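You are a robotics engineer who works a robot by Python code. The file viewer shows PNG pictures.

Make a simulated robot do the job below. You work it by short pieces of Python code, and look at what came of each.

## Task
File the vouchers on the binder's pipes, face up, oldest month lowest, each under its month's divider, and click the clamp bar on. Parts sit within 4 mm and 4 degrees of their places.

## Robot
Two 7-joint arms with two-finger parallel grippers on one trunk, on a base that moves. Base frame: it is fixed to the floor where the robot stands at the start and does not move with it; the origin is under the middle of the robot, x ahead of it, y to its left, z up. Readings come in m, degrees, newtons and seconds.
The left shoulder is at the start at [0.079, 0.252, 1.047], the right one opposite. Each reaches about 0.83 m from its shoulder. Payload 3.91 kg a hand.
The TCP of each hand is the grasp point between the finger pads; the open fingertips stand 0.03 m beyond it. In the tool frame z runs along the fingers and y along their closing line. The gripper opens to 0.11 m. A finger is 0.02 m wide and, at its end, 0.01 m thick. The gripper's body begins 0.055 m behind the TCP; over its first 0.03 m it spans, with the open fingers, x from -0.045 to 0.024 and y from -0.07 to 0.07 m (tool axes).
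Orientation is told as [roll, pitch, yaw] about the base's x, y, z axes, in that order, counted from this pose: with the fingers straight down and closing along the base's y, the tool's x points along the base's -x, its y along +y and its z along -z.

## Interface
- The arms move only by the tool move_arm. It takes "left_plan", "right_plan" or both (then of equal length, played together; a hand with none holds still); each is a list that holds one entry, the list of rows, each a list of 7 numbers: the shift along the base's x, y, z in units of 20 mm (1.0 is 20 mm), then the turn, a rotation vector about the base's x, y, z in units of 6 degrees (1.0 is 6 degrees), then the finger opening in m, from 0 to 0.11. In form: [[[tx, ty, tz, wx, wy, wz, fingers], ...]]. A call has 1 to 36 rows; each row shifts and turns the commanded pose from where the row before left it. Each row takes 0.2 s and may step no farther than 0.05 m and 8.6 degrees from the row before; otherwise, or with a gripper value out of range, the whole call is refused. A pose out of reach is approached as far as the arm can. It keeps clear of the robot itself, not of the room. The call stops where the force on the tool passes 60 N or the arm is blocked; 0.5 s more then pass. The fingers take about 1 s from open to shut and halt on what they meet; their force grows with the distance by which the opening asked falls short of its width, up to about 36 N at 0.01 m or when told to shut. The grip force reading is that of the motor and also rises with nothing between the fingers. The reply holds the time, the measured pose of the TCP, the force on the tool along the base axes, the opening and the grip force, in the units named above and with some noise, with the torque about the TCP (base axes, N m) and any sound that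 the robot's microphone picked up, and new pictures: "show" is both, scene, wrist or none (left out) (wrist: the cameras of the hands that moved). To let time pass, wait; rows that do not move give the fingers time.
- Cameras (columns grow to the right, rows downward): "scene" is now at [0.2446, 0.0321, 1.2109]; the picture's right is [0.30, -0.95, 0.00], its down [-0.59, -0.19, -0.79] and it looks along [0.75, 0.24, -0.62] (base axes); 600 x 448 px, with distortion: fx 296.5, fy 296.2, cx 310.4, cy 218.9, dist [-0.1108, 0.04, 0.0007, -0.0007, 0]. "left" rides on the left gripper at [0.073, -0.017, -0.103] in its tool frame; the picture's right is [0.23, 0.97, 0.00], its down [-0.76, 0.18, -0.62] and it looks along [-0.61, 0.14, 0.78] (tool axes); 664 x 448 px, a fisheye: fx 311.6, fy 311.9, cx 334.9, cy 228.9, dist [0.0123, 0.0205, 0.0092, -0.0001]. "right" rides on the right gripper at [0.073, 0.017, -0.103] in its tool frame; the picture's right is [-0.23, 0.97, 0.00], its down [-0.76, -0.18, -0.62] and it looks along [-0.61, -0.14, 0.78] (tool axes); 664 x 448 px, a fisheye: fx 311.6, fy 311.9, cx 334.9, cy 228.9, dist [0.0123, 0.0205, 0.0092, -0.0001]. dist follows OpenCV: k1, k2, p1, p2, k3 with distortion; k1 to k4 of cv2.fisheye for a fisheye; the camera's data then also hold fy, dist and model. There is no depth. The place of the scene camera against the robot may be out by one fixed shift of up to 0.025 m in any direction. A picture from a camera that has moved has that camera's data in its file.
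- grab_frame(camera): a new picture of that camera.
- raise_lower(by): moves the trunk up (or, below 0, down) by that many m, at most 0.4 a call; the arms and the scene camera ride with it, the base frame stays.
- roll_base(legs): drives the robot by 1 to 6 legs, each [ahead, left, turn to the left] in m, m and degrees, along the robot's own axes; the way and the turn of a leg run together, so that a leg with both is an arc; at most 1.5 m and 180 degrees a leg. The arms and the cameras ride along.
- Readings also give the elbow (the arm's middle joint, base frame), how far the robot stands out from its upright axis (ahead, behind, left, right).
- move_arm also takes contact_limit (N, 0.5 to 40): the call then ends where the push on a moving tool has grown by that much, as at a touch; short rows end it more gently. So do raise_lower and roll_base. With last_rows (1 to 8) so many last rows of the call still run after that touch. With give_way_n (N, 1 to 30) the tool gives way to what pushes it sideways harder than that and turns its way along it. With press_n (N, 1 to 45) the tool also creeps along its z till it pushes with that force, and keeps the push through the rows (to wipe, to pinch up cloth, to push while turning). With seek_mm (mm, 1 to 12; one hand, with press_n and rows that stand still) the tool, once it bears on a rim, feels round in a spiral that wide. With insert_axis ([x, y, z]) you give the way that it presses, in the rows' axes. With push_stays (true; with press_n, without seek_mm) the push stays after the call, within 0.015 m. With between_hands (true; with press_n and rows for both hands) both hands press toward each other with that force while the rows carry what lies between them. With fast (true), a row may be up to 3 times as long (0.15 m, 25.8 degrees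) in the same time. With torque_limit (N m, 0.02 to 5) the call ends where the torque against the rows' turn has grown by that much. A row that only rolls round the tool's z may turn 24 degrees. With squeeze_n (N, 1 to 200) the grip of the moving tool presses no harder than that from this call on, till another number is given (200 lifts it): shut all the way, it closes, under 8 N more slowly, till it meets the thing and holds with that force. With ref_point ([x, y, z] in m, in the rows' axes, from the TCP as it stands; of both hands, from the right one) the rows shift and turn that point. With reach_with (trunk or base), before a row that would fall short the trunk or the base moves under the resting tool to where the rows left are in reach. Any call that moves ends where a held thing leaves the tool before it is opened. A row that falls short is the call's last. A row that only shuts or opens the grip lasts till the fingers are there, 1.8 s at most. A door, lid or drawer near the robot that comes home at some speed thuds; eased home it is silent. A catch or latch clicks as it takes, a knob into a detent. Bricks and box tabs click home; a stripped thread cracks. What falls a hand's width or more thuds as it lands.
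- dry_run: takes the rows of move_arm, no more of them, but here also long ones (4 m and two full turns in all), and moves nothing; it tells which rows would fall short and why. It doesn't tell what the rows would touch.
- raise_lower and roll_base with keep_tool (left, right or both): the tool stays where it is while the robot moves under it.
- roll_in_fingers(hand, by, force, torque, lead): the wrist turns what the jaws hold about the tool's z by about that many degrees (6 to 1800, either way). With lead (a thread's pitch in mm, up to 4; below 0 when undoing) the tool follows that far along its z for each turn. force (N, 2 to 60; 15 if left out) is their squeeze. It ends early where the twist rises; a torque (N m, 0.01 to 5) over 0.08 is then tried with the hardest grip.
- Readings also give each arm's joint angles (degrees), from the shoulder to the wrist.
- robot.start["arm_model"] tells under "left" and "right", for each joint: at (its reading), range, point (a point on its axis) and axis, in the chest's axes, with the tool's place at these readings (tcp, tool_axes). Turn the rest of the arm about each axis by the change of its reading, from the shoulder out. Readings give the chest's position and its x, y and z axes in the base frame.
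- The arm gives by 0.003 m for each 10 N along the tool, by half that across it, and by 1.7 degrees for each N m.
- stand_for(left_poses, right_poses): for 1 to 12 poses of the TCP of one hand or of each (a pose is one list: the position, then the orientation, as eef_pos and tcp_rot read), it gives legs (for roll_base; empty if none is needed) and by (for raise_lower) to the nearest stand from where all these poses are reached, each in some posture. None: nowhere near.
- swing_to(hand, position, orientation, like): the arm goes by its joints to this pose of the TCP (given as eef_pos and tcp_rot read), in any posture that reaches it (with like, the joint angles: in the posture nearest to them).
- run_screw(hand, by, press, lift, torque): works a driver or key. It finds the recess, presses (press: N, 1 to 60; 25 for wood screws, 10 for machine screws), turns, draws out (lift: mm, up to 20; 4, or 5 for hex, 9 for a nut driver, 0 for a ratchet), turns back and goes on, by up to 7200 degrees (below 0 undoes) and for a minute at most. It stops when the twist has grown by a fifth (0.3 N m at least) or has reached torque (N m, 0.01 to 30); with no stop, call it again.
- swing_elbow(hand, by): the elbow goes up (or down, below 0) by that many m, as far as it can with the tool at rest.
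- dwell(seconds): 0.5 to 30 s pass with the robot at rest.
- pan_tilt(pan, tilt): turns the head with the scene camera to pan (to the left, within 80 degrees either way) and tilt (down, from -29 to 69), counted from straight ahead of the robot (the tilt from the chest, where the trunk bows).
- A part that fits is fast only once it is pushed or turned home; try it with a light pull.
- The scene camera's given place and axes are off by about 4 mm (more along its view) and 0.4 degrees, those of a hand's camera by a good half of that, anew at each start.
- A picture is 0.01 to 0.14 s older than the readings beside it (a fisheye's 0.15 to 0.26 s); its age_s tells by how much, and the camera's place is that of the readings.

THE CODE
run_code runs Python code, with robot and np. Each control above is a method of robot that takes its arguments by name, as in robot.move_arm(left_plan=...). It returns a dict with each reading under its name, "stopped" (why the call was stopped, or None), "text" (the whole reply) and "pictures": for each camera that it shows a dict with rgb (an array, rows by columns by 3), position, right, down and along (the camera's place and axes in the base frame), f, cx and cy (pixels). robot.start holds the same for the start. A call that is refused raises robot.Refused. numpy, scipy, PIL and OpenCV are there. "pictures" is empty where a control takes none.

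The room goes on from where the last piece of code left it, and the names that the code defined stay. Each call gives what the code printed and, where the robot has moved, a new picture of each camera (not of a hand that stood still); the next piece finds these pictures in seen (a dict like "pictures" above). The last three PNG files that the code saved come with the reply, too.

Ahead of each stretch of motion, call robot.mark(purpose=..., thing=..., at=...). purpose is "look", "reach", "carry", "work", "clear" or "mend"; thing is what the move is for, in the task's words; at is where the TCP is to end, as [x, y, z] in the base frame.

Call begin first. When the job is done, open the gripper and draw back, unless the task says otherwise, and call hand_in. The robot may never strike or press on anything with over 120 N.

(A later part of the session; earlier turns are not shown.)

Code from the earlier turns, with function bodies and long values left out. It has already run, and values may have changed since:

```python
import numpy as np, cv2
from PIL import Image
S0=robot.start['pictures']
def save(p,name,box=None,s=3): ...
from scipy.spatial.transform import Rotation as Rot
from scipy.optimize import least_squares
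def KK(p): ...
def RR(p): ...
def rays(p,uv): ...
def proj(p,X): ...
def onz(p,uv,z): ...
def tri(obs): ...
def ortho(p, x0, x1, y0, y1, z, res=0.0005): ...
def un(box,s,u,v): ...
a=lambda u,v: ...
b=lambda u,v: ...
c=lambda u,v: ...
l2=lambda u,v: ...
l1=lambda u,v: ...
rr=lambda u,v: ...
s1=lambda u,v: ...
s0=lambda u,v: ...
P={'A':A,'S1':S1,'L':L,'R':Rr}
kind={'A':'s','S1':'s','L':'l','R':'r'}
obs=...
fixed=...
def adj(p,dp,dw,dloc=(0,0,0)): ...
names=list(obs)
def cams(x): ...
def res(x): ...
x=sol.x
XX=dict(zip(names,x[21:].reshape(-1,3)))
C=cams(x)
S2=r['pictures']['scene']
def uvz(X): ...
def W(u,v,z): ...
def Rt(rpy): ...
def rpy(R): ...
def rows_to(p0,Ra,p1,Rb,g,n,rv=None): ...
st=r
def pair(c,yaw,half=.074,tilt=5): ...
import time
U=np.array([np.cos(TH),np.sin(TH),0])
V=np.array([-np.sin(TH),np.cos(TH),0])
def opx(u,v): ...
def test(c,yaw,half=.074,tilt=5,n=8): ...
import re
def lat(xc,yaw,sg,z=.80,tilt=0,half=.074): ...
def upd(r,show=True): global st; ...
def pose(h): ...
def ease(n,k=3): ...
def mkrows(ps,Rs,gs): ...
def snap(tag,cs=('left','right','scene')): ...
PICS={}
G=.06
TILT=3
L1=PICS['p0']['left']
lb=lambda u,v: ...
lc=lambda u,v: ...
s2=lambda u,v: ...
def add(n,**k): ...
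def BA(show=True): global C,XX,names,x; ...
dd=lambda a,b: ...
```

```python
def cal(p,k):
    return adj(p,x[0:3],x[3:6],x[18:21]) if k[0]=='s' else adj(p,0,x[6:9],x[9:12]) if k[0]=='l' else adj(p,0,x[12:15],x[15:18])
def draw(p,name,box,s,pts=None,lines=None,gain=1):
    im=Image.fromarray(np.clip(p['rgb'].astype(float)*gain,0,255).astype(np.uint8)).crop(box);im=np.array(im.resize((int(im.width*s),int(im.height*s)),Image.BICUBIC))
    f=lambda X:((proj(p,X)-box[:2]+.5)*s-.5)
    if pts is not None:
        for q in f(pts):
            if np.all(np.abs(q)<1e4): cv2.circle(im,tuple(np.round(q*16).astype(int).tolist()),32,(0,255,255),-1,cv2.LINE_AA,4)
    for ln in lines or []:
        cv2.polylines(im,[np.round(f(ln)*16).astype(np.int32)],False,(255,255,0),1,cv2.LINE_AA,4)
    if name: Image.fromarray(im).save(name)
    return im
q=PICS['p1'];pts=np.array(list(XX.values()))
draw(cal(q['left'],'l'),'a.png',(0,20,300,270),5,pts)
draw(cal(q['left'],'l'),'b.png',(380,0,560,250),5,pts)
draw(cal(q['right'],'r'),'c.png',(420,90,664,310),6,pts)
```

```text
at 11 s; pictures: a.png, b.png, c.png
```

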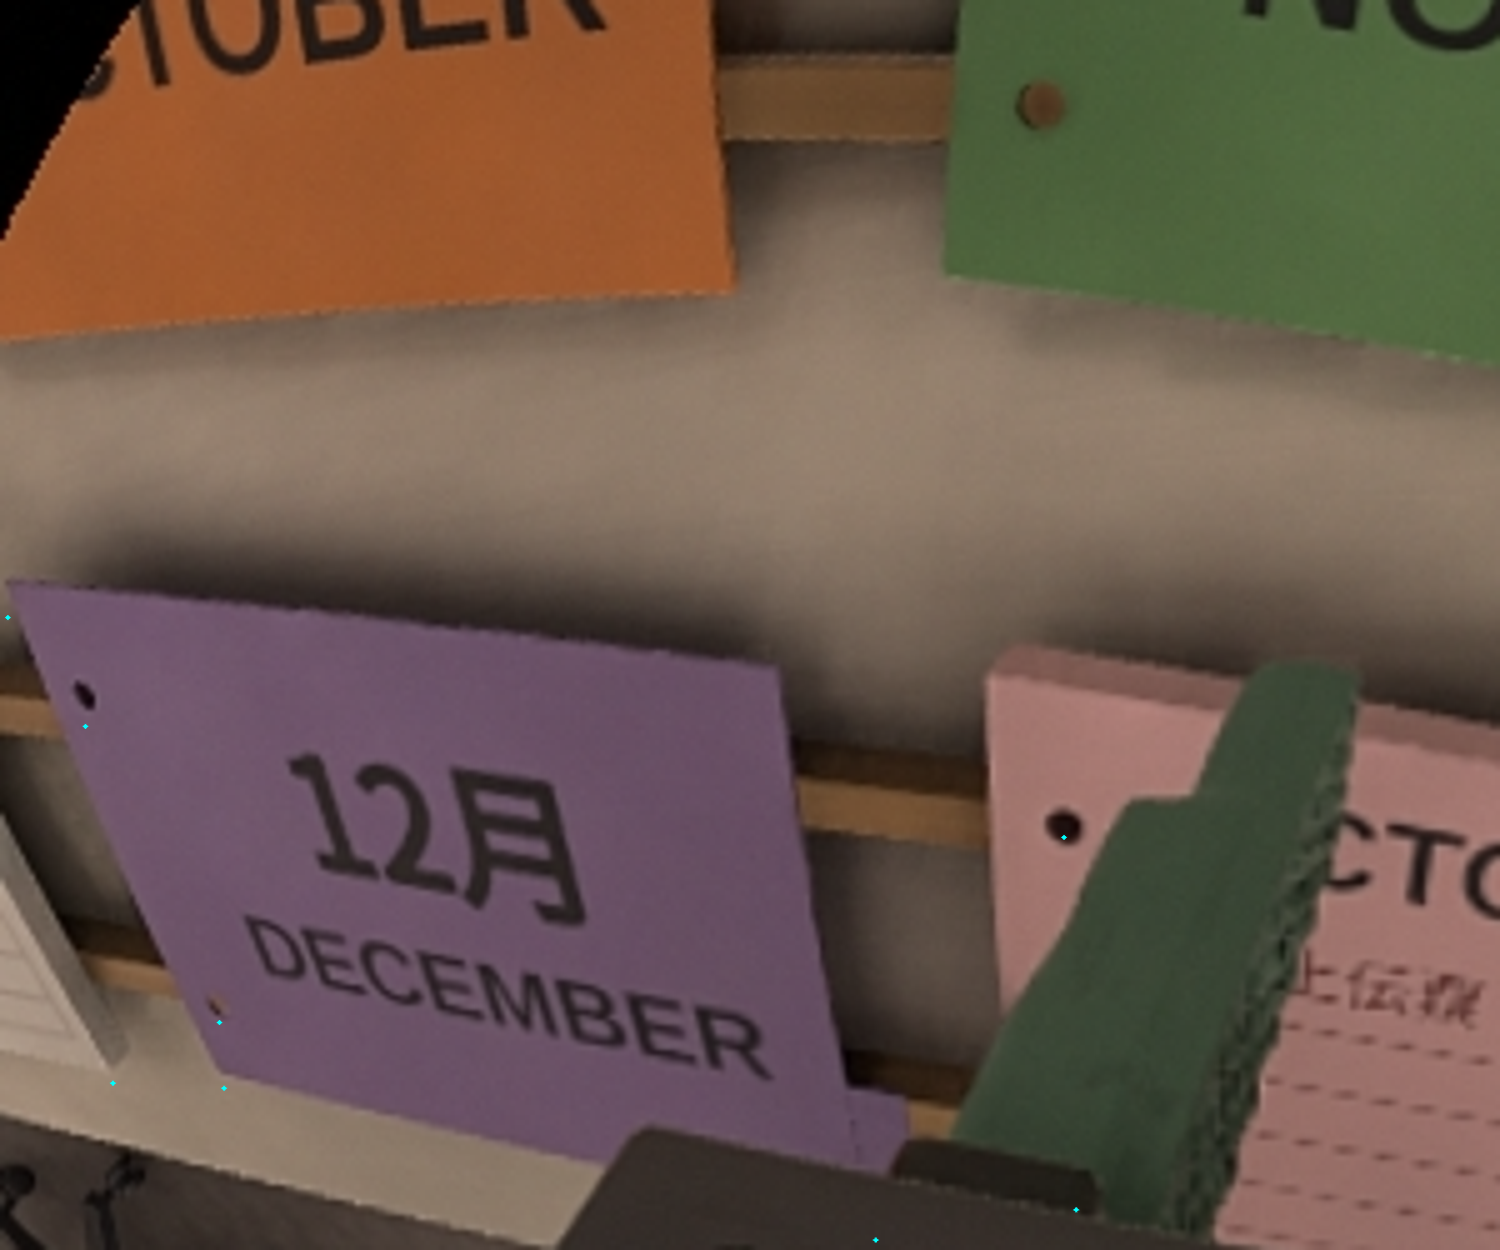

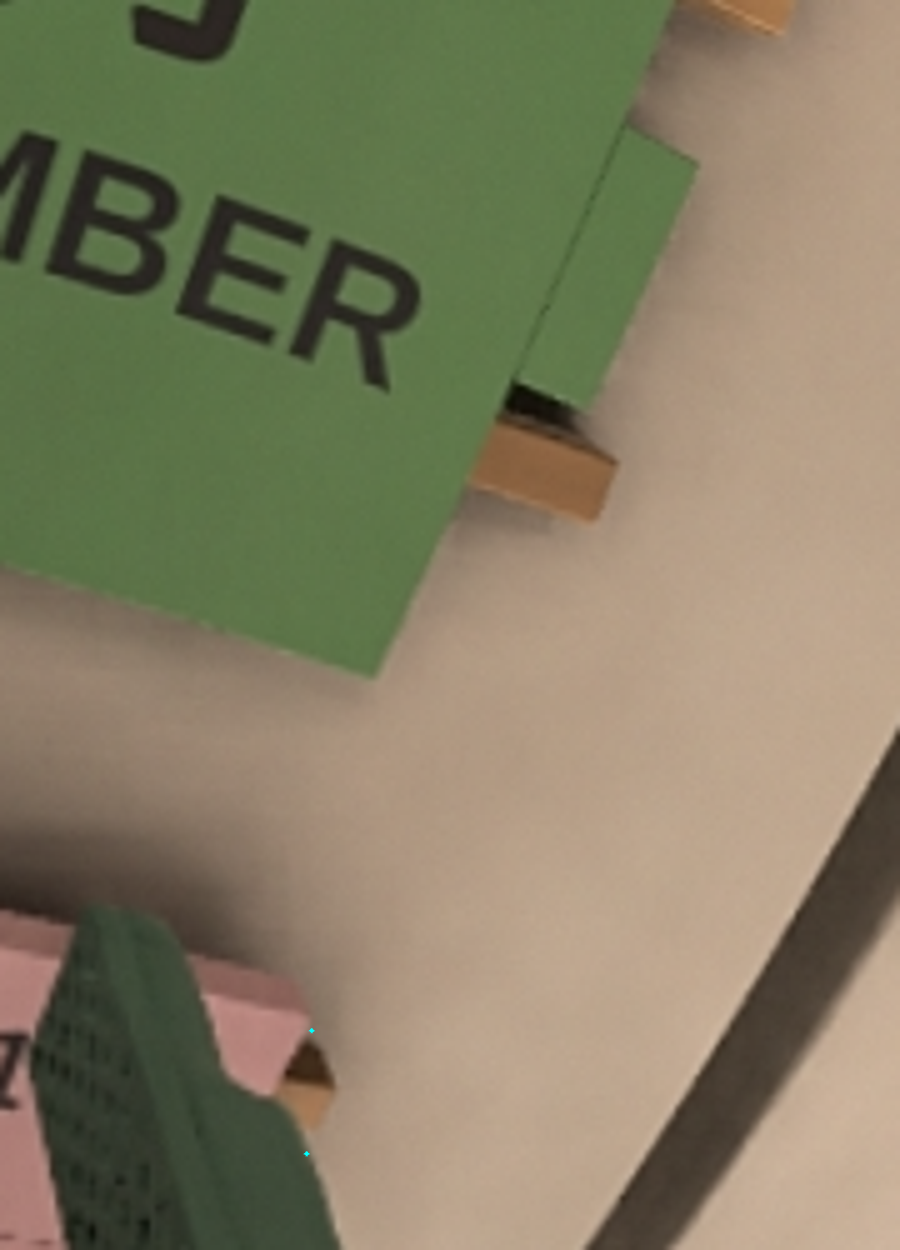

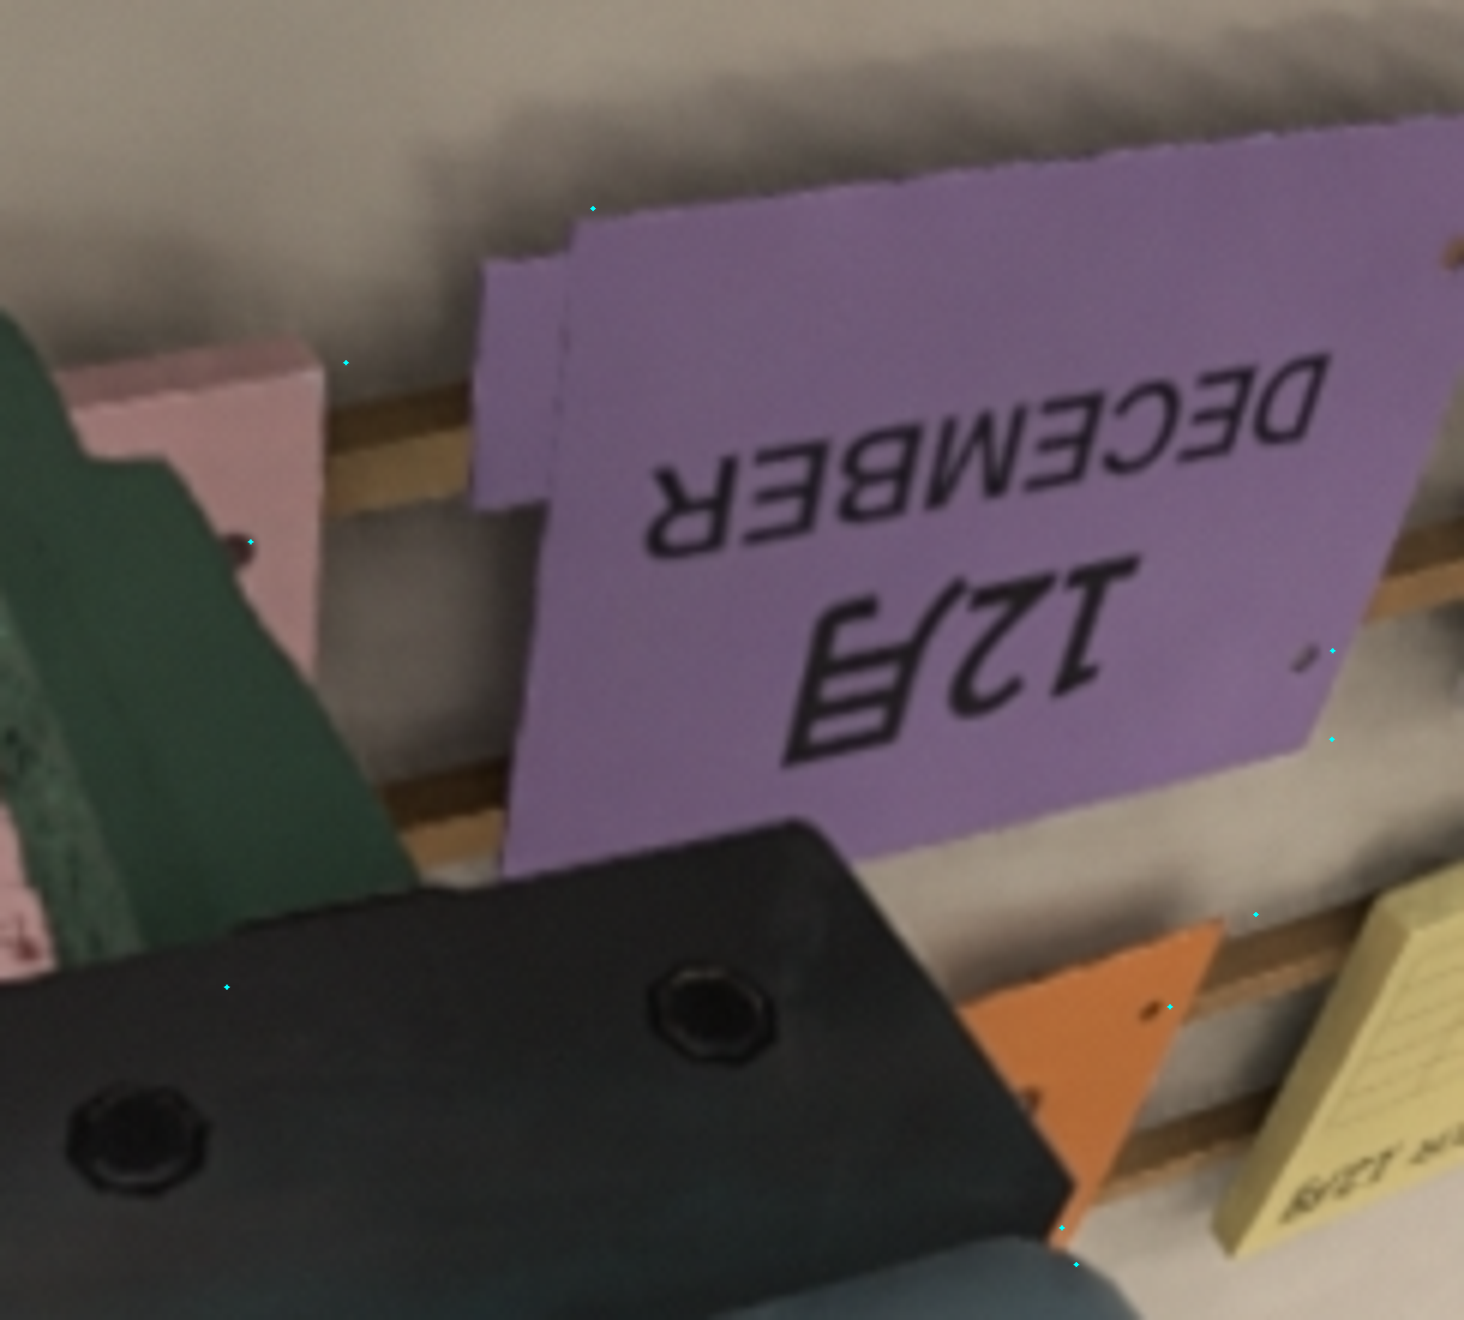

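```python
PR={};VAL={}
def par(n,v,s):
    PR[n]=(np.array(v,float),np.array(s,float)*np.ones(len(v)));VAL[n]=np.array(v,float)
par('cl',[0]*6,[.003]*3+[.0015]*3);par('cr',[0]*6,[.003]*3+[.0015]*3);par('cs',[0]*6,[.005]*3+[.003]*3);par('sshift',[0]*3,.012)
par('dims',[.182,.128,.08,.012],[.003,.003,.0005,.002]);par('zr',[.792],.01);par('zt',[.78],.01)
for n,v in dict(pink=(.646,-.264,-3,.01),nov=(.645,.17,3,.008),yellow=(.81,.18,3,.012),p=(.644,-.047,-2,.001),o=(.82,-.047,2,.001),g=(.82,-.264,-3,.001)).items():
    par(n,v,[.05,.05,10,.005 if v[3]>.002 else .0003])
def spt(n,a,b,top=True):
    u,v,yw,t=VAL[n];c_,s_=np.cos(np.radians(yw)),np.sin(np.radians(yw))
    return W(u+a*c_-b*s_,v+a*s_+b*c_,VAL['zr'][0]+(t if top else 0))
def locpt(f):
    Ln,Wd,pt,ed=VAL['dims']
    return {'h0':(-pt/2,Ln/2-ed),'h1':(pt/2,Ln/2-ed),'NL':(-Wd/2,Ln/2),'FL':(Wd/2,Ln/2),'NR':(-Wd/2,-Ln/2),'FR':(Wd/2,-Ln/2)}[f]
FUN={}
def point(n):
    if n in FUN: return FUN[n]()
    m=re.fullmatch(r'(pink|nov|yellow|p|o|g)(h0|h1|NL|FL|NR|FR)(b?)',n)
    if m: return spt(m[1],*locpt(m[2]),not m[3])
    return VAL['pt_'+n]
stand={k:0 for k in P};SC={0:np.zeros(3)};par('st0',[0,0,0],1e-6)
def newstand(i,r_):
    SC[i]=np.r_[r_['robot x, y, heading'][:2],0];par('st%d'%i,[0,0,0],[.01,.01,.02])
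def ST(i):
    dx,dy,a_=VAL['st%d'%i];R=Rot.from_rotvec([0,0,a_]).as_matrix();return R,SC[i]-R@SC[i]+[dx,dy,0]
def cal(p,k):
    v=VAL['c'+k[0]];return adj(p,VAL['sshift'] if k[0]=='s' else 0,v[:3],v[3:])
def camw(k):
    q=cal(P[k],kind[k])
    if 'n_'+k in VAL: q=adj(q,0,VAL['n_'+k][:3],VAL['n_'+k][3:])
    R,t=ST(stand[k]);q['position']=R@q['position']+t
    for a_ in ('right','down','along'): q[a_]=R@q[a_]
    return q
def addpic(k,p,kd,i):
    P[k]=p;kind[k]=kd;stand[k]=i;par('n_'+k,[0]*6,[.0007]*3+[.0002]*3)
for k in list(P): addpic(k,P[k],kind[k],0)
def solve(show=True,free=None):
    names=[n for n in obs if len(obs[n])>1 or n in FUN or re.fullmatch(r'(pink|nov|yellow|p|o|g)(h0|h1|NL|FL|NR|FR)(b?)',n)]
    for n in names:
        try: point(n)
        except KeyError: par('pt_'+n,tri([(camw(k),uv) for k,uv in obs[n].items()])[0],1)
    keys=free or list(PR);sl={};i=0
    for k in keys: sl[k]=slice(i,i+len(VAL[k]));i+=len(VAL[k])
    per={k:[n for n in names if k in obs[n]] for k in P};per={k:v for k,v in per.items() if v}
    UV={k:np.array([obs[n][k] for n in v]) for k,v in per.items()}
    cache={}
    def f(z):
        for k in keys: VAL[k]=z[sl[k]]
        X={n:point(n) for n in names};e=[]
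        for k,v in per.items():
            Xs=np.array([X[n] for n in v]);key=np.r_[Xs.ravel(),VAL['c'+kind[k]],VAL['sshift'],VAL['n_'+k],VAL['st%d'%stand[k]]].tobytes()
            if key not in cache:
                q=camw(k);ee=[((proj(q,Xs)-UV[k])/.35).ravel()]+[(proj(q,Xi)[0]-uv)/1.5 for kk,uv,Xi in fixed if kk==k]
                cache[key]=np.concatenate(ee)
            e.append(cache[key])
        e+=[(VAL[k]-PR[k][0])/PR[k][1] for k in keys]
        return np.concatenate(e)
    sol=least_squares(f,np.concatenate([VAL[k] for k in keys]),loss='soft_l1',f_scale=2,x_scale='jac',max_nfev=25);f(sol.x)
    cov=np.linalg.pinv(sol.jac.T@sol.jac);sd=np.sqrt(np.diag(cov))
    print('cost',sol.cost,len(sol.fun)-len(sol.x))
    for k in keys:
        if not k.startswith('n_') and (show is True or k in show): print(k,uvz(VAL[k]) if k.startswith('pt_') else VAL[k],'+-',sd[sl[k]])
    for k,v in per.items():
        e=proj(camw(k),[point(n) for n in v])-UV[k]
        bad={n:np.round(ee,1).tolist() for n,ee in zip(v,e) if np.abs(ee).max()>.9}
        if bad or show is True: print(k,round(e.std(),2),bad)
newstand(1,q['st']);addpic('L2',q['left'],'l',1);addpic('R2',q['right'],'r',1)
def adds(k,box,s,**pts):
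    for n,uv in pts.items(): add(n,**{k:un(box,s,*uv)})
adds('L2',(0,20),5,pFL=(7,581),ph1=(85,694),ph0=(218,1005),pNL=(222,1072),pFR=(779,668),pinkh1=(1064,827),pinkFL=(985,673),pinkFLb=(1008,645),gh0=(1041,105),gNL=(942,273),oNR=(737,291),novNR=(109,1071))
adds('L2',(380,0),5,gNR=(376,679),pinkFR=(316,1016),railF=(319,1130))
adds('R2',(420,90),6,pNR=(577,219),pinkNL=(326,371),pinkNLb=(302,337),ph1=(1305,658),pFL=(1305,747),oNL=(1226,917),oh0=(1150,1011),yellowNR=(1409,930),yellowNRb=(1376,901),yellowFR=(1236,1259))
t0=time.time();solve();print(time.time()-t0)
draw(camw('R2'),'a.png',(100,150,300,250),6,[point(n) for n in ('tabNR','pinkNR','pinkNRb')])
```

```text
cost 81.38827220961633 214
cl [ 0.001  -0.0024  0.0009  0.002  -0.0013 -0.0011] +- [0.0016 0.0013 0.0014 0.0007 0.0009 0.0008]
cr [ 0.0002 -0.0061  0.0005 -0.0006  0.0037  0.0003] +- [0.0022 0.0022 0.0018 0.0008 0.001  0.0011]
cs [ 0.0009 -0.0005 -0.0008  0.0014  0.0011 -0.0013] +- [0.0016 0.0015 0.0012 0.001  0.0013 0.0013]
sshift [-0.0082  0.0044 -0.006 ] +- [0.001  0.0012 0.0019]
dims [0.1809 0.1267 0.0798 0.0118] +- [0.0004 0.0004 0.0003 0.0001]
zr [0.7924] +- [0.0011]
zt [0.78] +- [0.01]
pink [ 0.6466 -0.2642 -2.7624  0.0097] +- [0.0007 0.0008 0.1131 0.0003]
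nov [0.6456 0.174  2.5489 0.0081] +- [0.0007 0.0005 0.1573 0.0004]
yellow [0.8246 0.1902 5.2344 0.0107] +- [0.0017 0.0013 0.4044 0.0007]
p [ 0.6457 -0.0451 -1.9614  0.0008] +- [0.0006 0.0005 0.1141 0.0002]
o [ 0.8251 -0.0453  1.9717  0.0007] +- [0.001  0.0007 0.2049 0.0003]
g [ 0.8253 -0.2639 -3.9466  0.0007] +- [0.0011 0.001  0.154  0.0003]
st0 [-0.  0. -0.] +- [0. 0. 0.]
st1 [-0.003  -0.0007  0.0012] +- [0.0006 0.0008 0.0012]
pt_frameNR [0.6085 0.3145 0.7837] +- [0.0013 0.0011 0.0019]
pt_frameFR [0.7877 0.3196 0.78  ] +- [0.0076 0.0104 0.0082]
pt_tabNR [ 0.5287 -0.4529  0.7796] +- [0.001  0.0013 0.0013]
pt_railN [ 0.6079 -0.3735  0.7929] +- [0.0009 0.0011 0.0014]
pt_railF [ 0.6771 -0.3729  0.7926] +- [0.001  0.001  0.0012]
A 0.28 {}
S1 0.35 {'frameNR': [0.8, 1.0]}
L 0.41 {}
R 0.22 {}
L1 0.19 {}
S2 0.29 {}
L2 0.22 {}
R2 0.33 {}
1.3281943798065186
at 11 s; pictures: a.png
```

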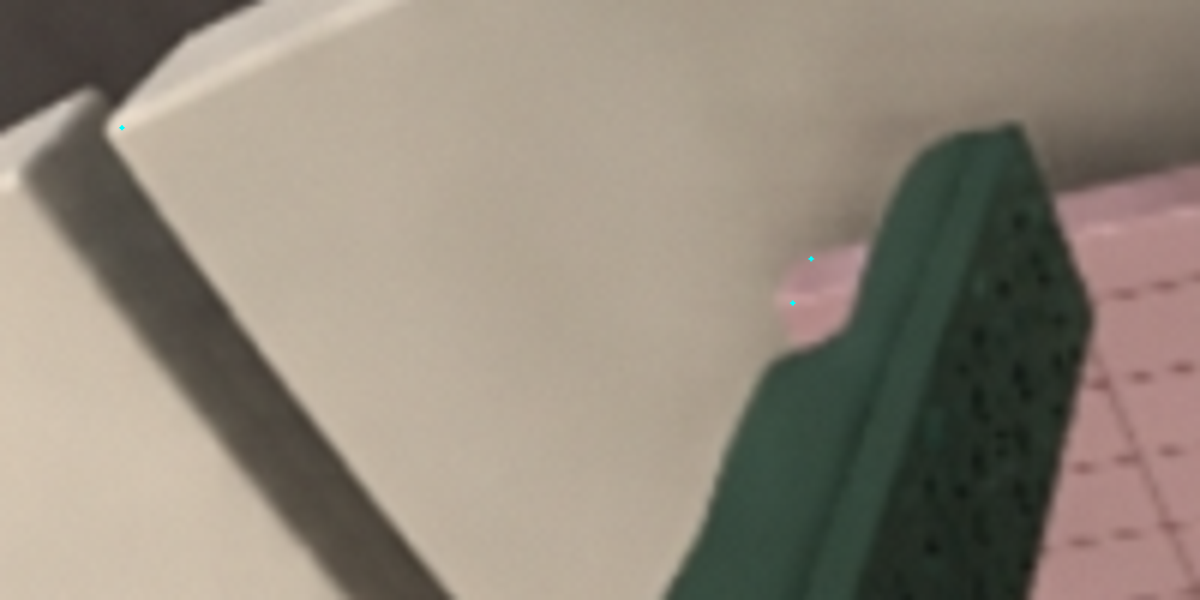

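```python
adds('R2',(100,150),6,tabNR=(107,130),pinkNR=(775,300),pinkNRb=(795,257))
solve(show=['cl','cr','dims','zr','pink','st1'])
def tippts(r_,h):
    p_,R_=np.array(r_[h+'_eef_pos']),Rt(r_[h+'_tcp_rot']);g=r_[h+'_grip_width']
    return np.array([p_+R_@[sx*.01,sy*g/2,.03] for sy in (-1,1) for sx in (1,-1)])
tiles=[];BX={}
for h,k,r_ in (('left','L',robot.start),('left','L2',q['st']),('right','R',robot.start),('right','R2',q['st'])):
    T=tippts(r_,h);cm=cal(P[k],h);col=[]
    for j in (0,2):
        m=np.round(proj(cm,T[j:j+2]).mean(0)).astype(int);bx=(m[0]-24,m[1]-28,m[0]+24,m[1]+28);BX[k,j]=bx
        col.append(draw(cm,None,bx,8,T,gain=1.6))
    tiles.append(np.vstack(col))
Image.fromarray(np.hstack(tiles)).save('a.png')
```

```text
cost 86.65564144797202 220
cl [ 0.0012 -0.0028  0.0014  0.0021 -0.0009 -0.0013] +- [0.0016 0.0013 0.0014 0.0007 0.0009 0.0008]
cr [-0.0007 -0.0037  0.0011 -0.0002  0.0033  0.0019] +- [0.0021 0.0016 0.0014 0.0007 0.001  0.0008]
dims [0.181  0.1268 0.0799 0.0118] +- [0.0004 0.0004 0.0003 0.0001]
zr [0.7928] +- [0.0011]
pink [ 0.6464 -0.2644 -2.8453  0.0097] +- [0.0007 0.0008 0.1084 0.0003]
st1 [-0.0029 -0.0009  0.0014] +- [0.0006 0.0008 0.0012]
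S1 0.35 {'frameNR': [0.8, 1.0]}
R2 0.35 {'pinkNLb': [-0.6, -0.9]}
at 11 s; pictures: a.png
```

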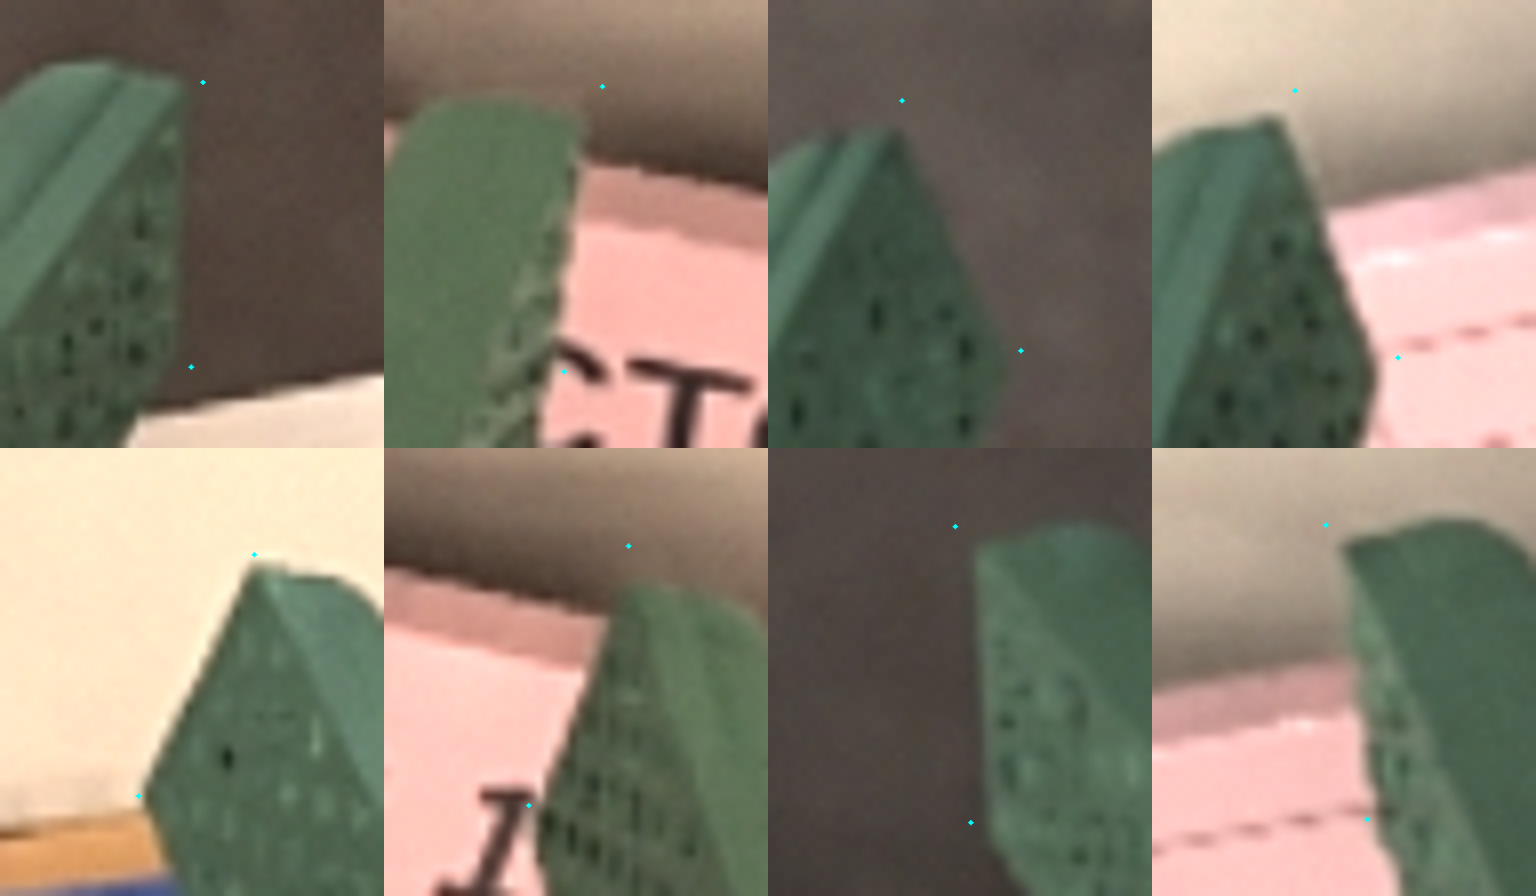

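```python
def rel(p,r_,h):
    p_,R_=np.array(r_[h+'_eef_pos']),Rt(r_[h+'_tcp_rot'])
    return R_.T@(p['position']-p_),Rot.from_matrix(R_.T@RR(p)).as_rotvec(degrees=True)
for h in ('left','right'):
    print(h,rel(S0[h],robot.start,h))
    for t in ('p0','p1'): print(h,rel(PICS[t][h],PICS[t]['st'],h))
    for i in range(3):
        g_=robot.grab_frame(camera=h);print(g_['pictures'][h]['position'],g_['pictures'][h]['along'],rel(g_['pictures'][h],st,h))
print(g_.keys(),g_['text']);print(BX)
```

```text
left (array([ 0.0739, -0.018 , -0.1024]), array([-32.6622, -25.7004,  73.7609]))
left (array([ 0.0725, -0.0175, -0.1027]), array([-32.6116, -25.8333,  73.7418]))
left (array([ 0.0722, -0.0173, -0.1031]), array([-32.5167, -25.8103,  73.7722]))
[0.8589 0.0745 0.9834] [-0.5615 -0.3463 -0.7515] (array([ 0.0722, -0.0173, -0.1031]), array([-32.5167, -25.8103,  73.7722]))
[0.8589 0.0745 0.9834] [-0.5615 -0.3463 -0.7515] (array([ 0.0722, -0.0173, -0.1031]), array([-32.5167, -25.8103,  73.7722]))
[0.8589 0.0745 0.9834] [-0.5615 -0.3463 -0.7515] (array([ 0.0722, -0.0173, -0.1031]), array([-32.5167, -25.8103,  73.7722]))
right (array([ 0.0726,  0.017 , -0.1029]), array([-27.356 , -34.5831,  98.7276]))
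right (array([ 0.0729,  0.0181, -0.1033]), array([-27.5182, -34.3745,  98.7004]))
right (array([ 0.0728,  0.0166, -0.1029]), array([-27.3299, -34.5787,  98.7079]))
[ 0.5274 -0.0422  0.9848] [ 0.6579  0.078  -0.7491] (array([ 0.0728,  0.0166, -0.1029]), array([-27.3299, -34.5787,  98.7079]))
[ 0.5274 -0.0422  0.9848] [ 0.6579  0.078  -0.7491] (array([ 0.0728,  0.0166, -0.1029]), array([-27.3299, -34.5787,  98.7079]))
[ 0.5274 -0.0422  0.9848] [ 0.6579  0.078  -0.7491] (array([ 0.0728,  0.0166, -0.1029]), array([-27.3299, -34.5787,  98.7079]))
dict_keys(['stopped', 'text', 'taken', 'pictures']) taken
{('L', 0): (np.int64(199), np.int64(136), np.int64(247), np.int64(192)), ('L', 2): (np.int64(409), np.int64(177), np.int64(457), np.int64(233)), ('L2', 0): (np.int64(247), np.int64(140), np.int64(295), np.int64(196)), ('L2', 2): (np.int64(367), np.int64(164), np.int64(415), np.int64(220)), ('R', 0): (np.int64(210), np.int64(166), np.int64(258), np.int64(222)), ('R', 2): (np.int64(424), np.int64(122), np.int64(472), np.int64(178)), ('R2', 0): (np.int64(254), np.int64(156), np.int64(302), np.int64(212)), ('R2', 2): (np.int64(376), np.int64(131), np.int64(424), np.int64(187))}
at 11 s; pictures: none, as the robot has not moved
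```

```python
def mkrel(sy):
    pos=np.array([.073,sy*.017,-.103])
    rv=np.mean([rel(p_,r_,'left' if sy<0 else 'right')[1] for p_,r_ in [(S0['left' if sy<0 else 'right'],robot.start)]+[(PICS[t]['left' if sy<0 else 'right'],PICS[t]['st']) for t in ('p0','p1')]],0)
    return pos,Rot.from_rotvec(rv,degrees=True).as_matrix()
REL={'left':mkrel(-1),'right':mkrel(1)}
print(REL)
def tcpc(p,h):
    R_=RR(p)@REL[h][1].T;return p['position']-R_@REL[h][0],R_
for nm,o in (('s',S0),('p0',PICS['p0']),('p1',PICS['p1'])):
    (a1,R1_),(a2,R2_)=tcpc(o['left'],'left'),tcpc(o['right'],'right')
    print(nm,a1,rpy(R1_),a2,rpy(R2_),R2_.T@(a1-a2),o['scene']['position'],RR(o['scene']).T@(a1-o['scene']['position']),RR(o['scene']).T@(a2-o['scene']['position']))
```

```text
{'left': (array([ 0.073, -0.017, -0.103]), array([[ 0.2275, -0.7611, -0.6074],
       [ 0.9738,  0.1772,  0.1427],
       [-0.001 , -0.624 ,  0.7814]])), 'right': (array([ 0.073,  0.017, -0.103]), array([[-0.2265, -0.7619, -0.6068],
       [ 0.974 , -0.1771, -0.1412],
       [ 0.0001, -0.623 ,  0.7822]]))}
s [0.2796 0.4381 0.9982] [-0.0118  0.0199 -0.0712] [ 0.4024 -0.1563  0.9752] [ 0.0388 -0.0082 -0.042 ] [ 0.1232  0.5943 -0.0226] [0.2446 0.0321 1.2109] [-0.3767  0.0709  0.2537] [0.2271 0.1271 0.2196]
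p0 [0.6281 0.0304 0.8847] [  -0.12     -2.7475 -160.8003] [ 0.443  -0.0335  0.8862] [-0.0631 -3.0027 19.0673] [-0.1955 -0.      0.0118] [0.2128 0.0063 1.1666] [ 0.0127 -0.2647  0.4269] [ 0.06   -0.0918  0.3481]
p1 [0.791  0.0329 0.884 ] [  -0.1668   -2.7725 -160.6285] [ 0.607  -0.0327  0.8858] [-0.1779 -2.9889 19.2747] [-0.1949  0.0013  0.012 ] [0.3746 0.0073 1.1665] [ 0.013  -0.2658  0.4278] [ 0.0613 -0.0937  0.3491]
at 11 s; pictures: none, as the robot has not moved
```

```python
for k in P: par('n_'+k,[0]*6,[.001]*3+[.0005]*3)
def addpic(k,p,kd,i):
    P[k]=p;kind[k]=kd;stand[k]=i;par('n_'+k,[0]*6,[.001]*3+[.0005]*3)
solve(show=['cl','cr','dims','zr','pink','st1'])
def torep(X,i):
    R,t=ST(i);return R.T@(np.array(X)-t)
def sheetpose(n,i):
    u,v,yw,t=VAL[n];return torep(W(u,v,VAL['zr'][0]),i),22.3+yw-np.degrees(VAL['st%d'%i][2])
def slerp(Ra,Rb,t): return Rot.from_rotvec(Rot.from_matrix(Rb@Ra.T).as_rotvec()*t).as_matrix()@Ra
def pathrows(h,segs,g=None,p0=None):
    # segs: list of (pos,R,n); corners blended by smoothing the steps
    p_,R_=p0 or pose(h);rows=[]
    for pp,RR_,n in segs:
        rows+=rows_to(p_,R_,pp,RR_,0,n);p_,R_=np.array(pp),RR_
    a_=np.array(rows)[:,:6];a_=np.stack([np.convolve(a_[:,j],[.25,.5,.25]) for j in range(6)],1)
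    return [[float(v) for v in r_]+[G if g is None else g] for r_ in a_]
def pairrows(ws):
    sl=[];sr=[]
    for c_,yw,hf,n in ws:
        (pf,Rf),(pn,Rn)=pair(c_,yw,hf,TILT);sl.append((pf,Rf,n));sr.append((pn,Rn,n))
    return pathrows('left',sl),pathrows('right',sr)
def go(rl,rq,still=0,**kw):
    if still:
        rl=rl+[[0]*6+[rl[-1][6]]]*still;rq=rq+[[0]*6+[rq[-1][6]]]*still
    t=robot.dry_run(left_plan=[rl],right_plan=[rq])['text']
    if not t.startswith('every'): raise RuntimeError(t)
    return upd(robot.move_arm(left_plan=[rl],right_plan=[rq],**kw))
def atz(c_,z): return np.array([c_[0],c_[1],z])
cs,yw=sheetpose('pink',1);print(cs,yw)
robot.mark(purpose="reach",thing="October vouchers",at=list(pair(atz(cs,.821),yw,.076)[1][0]))
go(*pairrows([(atz(cs,.821),yw,.084,5),(atz(cs,.821),yw,.0765,2)]))
snap('p2');
```

```text
cost 78.85474973705041 220
cl [ 0.002  -0.0026  0.0016  0.0018 -0.0004 -0.0012] +- [0.0017 0.0014 0.0015 0.0008 0.0009 0.0009]
cr [-0.0006 -0.003   0.0018 -0.0004  0.0028  0.0017] +- [0.0022 0.0017 0.0016 0.0009 0.0011 0.0009]
dims [0.1809 0.1267 0.0798 0.0118] +- [0.0005 0.0004 0.0003 0.0001]
zr [0.7931] +- [0.0012]
pink [ 0.6462 -0.264  -2.8574  0.0096] +- [0.0008 0.0009 0.1143 0.0003]
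st1 [-0.0027 -0.0009  0.0018] +- [0.0008 0.0011 0.0014]
S1 0.34 {'frameNR': [0.8, 0.9]}
[0.7008 0.0008 0.7931] 19.341419847197056
t 13.1 stopped: None
left [0.7712, 0.0268, 0.8203] [-0.1, -2.8, -160.6] uvz [ 0.7237 -0.2678  0.8203] F [ 0.2 -0.2  0.3] T [-0.01 -0.01  0.  ] g 0.0608 0.1
right [0.6287, -0.0253, 0.8217] [-0.1, -3.0, 19.3] uvz [ 0.5721 -0.262   0.8217] F [0.2 0.6 0.4] T [ 0.01  0.01 -0.02] g 0.0611 0.1
   left joints allow a turn about the tool's z of: [240.0, -100.0]
   right joints allow a turn about the tool's z of: [290.0, -50.0]
   robot x, y, heading: [0.1625, -0.0015, 0.5]
   chest position: [0.2239, 0.0022, 1.0575]
at 13 s; pictures: scene, right, left
```

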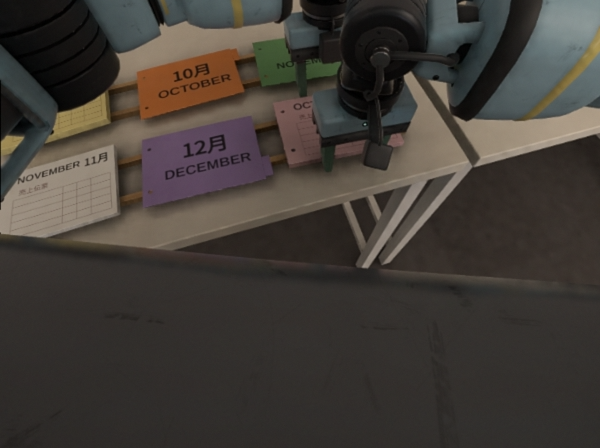

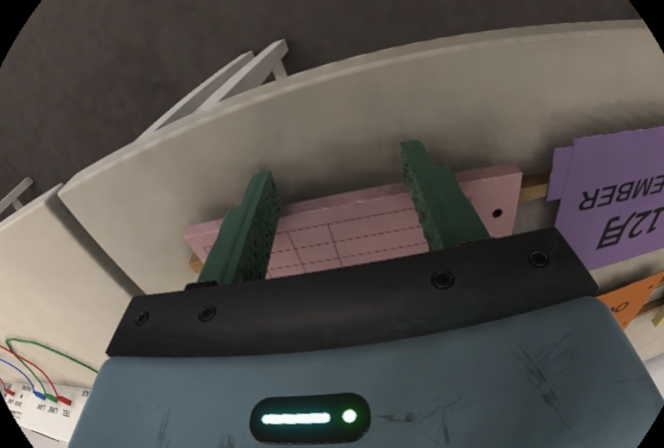

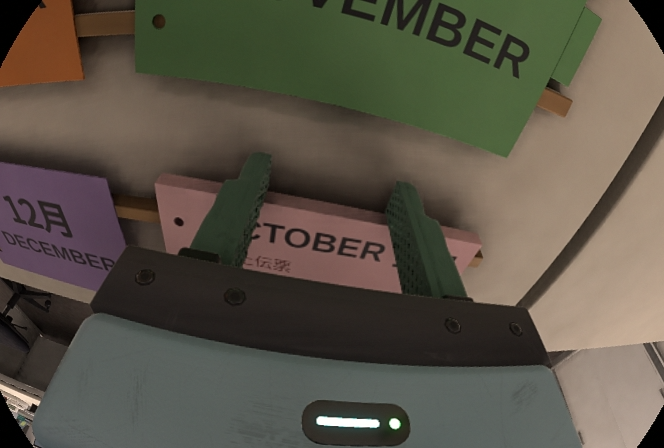

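```python
from scipy.ndimage import map_coordinates, gaussian_filter1d
def samp(p,uv):
    im=p['rgb'].astype(float);return np.stack([map_coordinates(im[...,c_],[uv[...,1],uv[...,0]],order=1,mode='nearest') for c_ in range(3)],-1)
def edgeoff(p,a_,d_,rng=4,t0=4,t1=16):
    n_=np.array([-d_[1],d_[0]]);ts=np.arange(t0,t1,.5);ss=np.arange(-rng-3,rng+3.01,.1)
    pr_=samp(p,a_+ts[:,None,None]*d_+ss[None,:,None]*n_).mean(0)
    g_=np.linalg.norm(gaussian_filter1d(pr_,6,axis=0,order=1),axis=1);g_[np.abs(ss)>rng]=0
    return n_,ss[np.argmax(g_*np.exp(-ss**2/(2*(rng*1.2)**2)))]
def cornerat(p,X,Xa,Xb,rng=4):
    a_=proj(p,X)[0];ds=[]
    for Y in (Xa,Xb):
        d_=proj(p,X+(Y-X)/np.linalg.norm(Y-X)*.007)[0]-a_;ds.append(d_/np.linalg.norm(d_))
    for rg in (rng,1.5):
        (n1,s1_),(n2,s2_)=[edgeoff(p,a_,d_,rg) for d_ in ds]
        a_=a_+np.linalg.solve(np.array([n1,n2]),[s1_,s2_])
    return a_
def holeat(p,X,rad=.003):
    a_=proj(p,X)[0];J=np.array([proj(p,X+U*rad)[0]-a_,proj(p,X+V*rad)[0]-a_]).T
    for sc in (2.2,1.7,1.5):
        an=np.linspace(0,2*np.pi,40);bg=np.median(samp(p,a_+(J@np.array([np.cos(an),np.sin(an)])*(sc+.1)).T),0)
        gx=np.stack(np.meshgrid(np.linspace(-sc,sc,61),np.linspace(-sc,sc,61)),-1).reshape(-1,2);gx=gx[np.linalg.norm(gx,axis=1)<sc]
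        uv=a_+gx@J.T;d_=np.linalg.norm(samp(p,uv)-bg,axis=1);m=np.percentile(d_,100-50/sc**2)
        w_=np.clip((d_/m-.35)/.3,0,1);a_=(uv*w_[:,None]).sum(0)/w_.sum()
    return a_
NB={'NL':('NR','FL'),'FL':('FR','NL'),'NR':('NL','FR'),'FR':('FL','NR')}
def tile(p,uv,pred=None,lab='',r_=16,s=7,gain=1.3):
    m=np.round(uv).astype(int);bx=(m[0]-r_,m[1]-r_,m[0]+r_,m[1]+r_)
    im=draw(p,None,bx,s,None,gain=gain)
    for q_,col in ((pred,(0,255,255)),(uv,(255,0,0))):
        if q_ is not None: cv2.circle(im,tuple(np.round(((np.array(q_)-bx[:2]+.5)*s-.5)*16).astype(int).tolist()),32,col,-1,cv2.LINE_AA,4)
    cv2.putText(im,lab,(3,14),0,.5,(255,255,255),1);return im
def sheet_(ts,name,w_=7):
    ts=ts+[np.zeros_like(ts[0])]*(-len(ts)%w_ if len(ts)>w_ else 0)
    Image.fromarray(np.vstack([np.hstack(ts[i:i+w_]) for i in range(0,len(ts),w_)])).save(name)
def auto(k,ns,rng=4):
    p=camw(k);ts=[]
    for n in ns.split():
        f=n[-2:];X=point(n)
        uv=holeat(p,X) if f[0]=='h' else cornerat(p,X,point(n[:-2]+NB[f][0]),point(n[:-2]+NB[f][1]),rng)
        add(n,**{k:tuple(uv)});ts.append(tile(p,uv,proj(p,X)[0],k+' '+n))
    return ts
def reg(tag,i):
    for h in ('left','right'): addpic(h[0].upper()+tag,PICS[tag][h],h[0],i)
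reg('p2',1)
sheet_(auto('Lp2','gh0 gNL gNR oNR pFR pinkFL pinkFR pinkh1')+auto('Rp2','pinkNL pinkNR pinkh0 pNR'),'a.png',6)
```

```text
at 13 s; pictures: a.png
```

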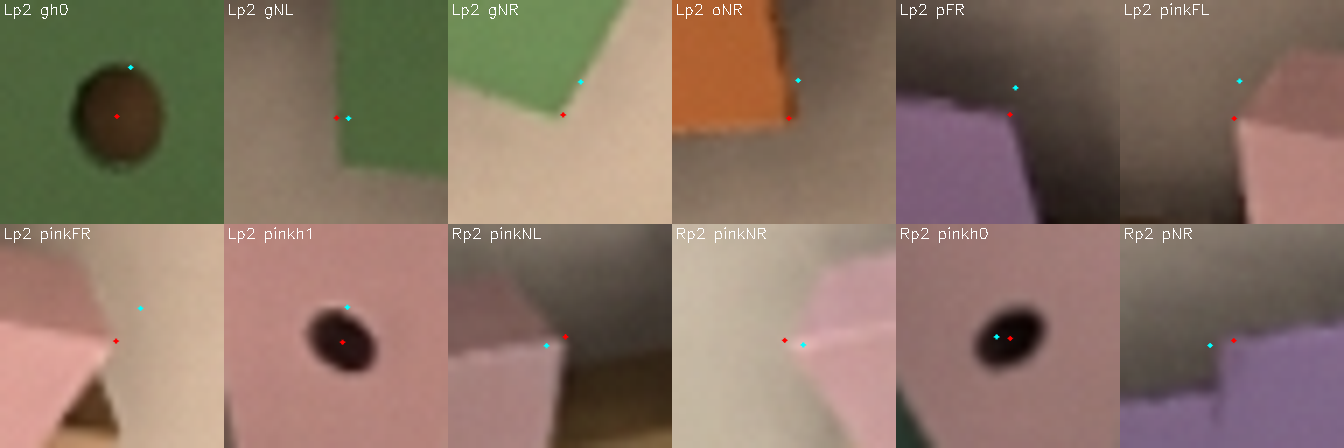

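```python
del obs['gNL']['Lp2'],obs['oNR']['Lp2'],obs['pNR']['Rp2']
for h in ('left','right'): print(rel(PICS['p2'][h],st,h))
solve(show=['cl','cr','dims','zr','pink','st1'])
for k in P: print(k,VAL['n_'+k]*1000)
sheet_(auto('Lp2','gh0 gNL gNR pFR pinkFL pinkFR pinkh1')+auto('Rp2','pinkNL pinkNR pinkh0')+auto('L2','gh0 gNL gNR pFR pinkFL pinkh1 ph1')+auto('L1','pinkNL pinkNR pinkFR pinkh0'),'a.png',7)
```

```text
(array([ 0.0723, -0.0174, -0.1056]), array([-32.6281, -25.7559,  73.7768]))
(array([ 0.0736,  0.0176, -0.1042]), array([-27.3722, -34.5763,  98.7641]))
cost 95.22196154770556 238
cl [ 0.0017 -0.0026  0.0019  0.0014 -0.0003 -0.0012] +- [0.0016 0.0014 0.0014 0.0008 0.0009 0.0009]
cr [-0.0004 -0.0029  0.0025  0.      0.0021  0.0017] +- [0.0021 0.0016 0.0015 0.0008 0.0009 0.001 ]
dims [0.1805 0.1266 0.0796 0.0118] +- [0.0004 0.0004 0.0003 0.0001]
zr [0.7939] +- [0.0011]
pink [ 0.6458 -0.2635 -2.8954  0.0096] +- [0.0008 0.0008 0.1125 0.0002]
st1 [-0.0013 -0.0012  0.0029] +- [0.0008 0.001  0.0013]
S1 0.35 {'frameNR': [0.8, 0.9]}
R2 0.33 {'pinkNLb': [-0.4, -0.9]}
A [-0.1868 -0.0389  0.2562 -0.0439 -0.0314 -0.1513]
S1 [-0.1741  0.0204  0.0648  0.0909  0.0636  0.1175]
L [ 0.1117 -0.1012 -0.3942  0.146  -0.1264 -0.1491]
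R [ 0.1991 -1.1445 -0.0208 -0.1656  0.025   0.3041]
L1 [ 0.1649 -0.7266  0.0711 -0.132  -0.1546  0.1359]
S2 [ 0.4189 -0.0069 -0.3604 -0.0114  0.0049 -0.0009]
L2 [-0.488   0.1706  0.5673 -0.4132  2.0524  0.4342]
R2 [-0.2447  0.7119  0.92    0.1028  0.2109 -1.4293]
Lp2 [ 0.387   0.3506 -0.0316  0.5916 -0.8543 -0.5862]
Rp2 [ 0.0028  0.0306 -0.5825  0.0655 -0.0399  0.9699]
at 13 s; pictures: a.png
```

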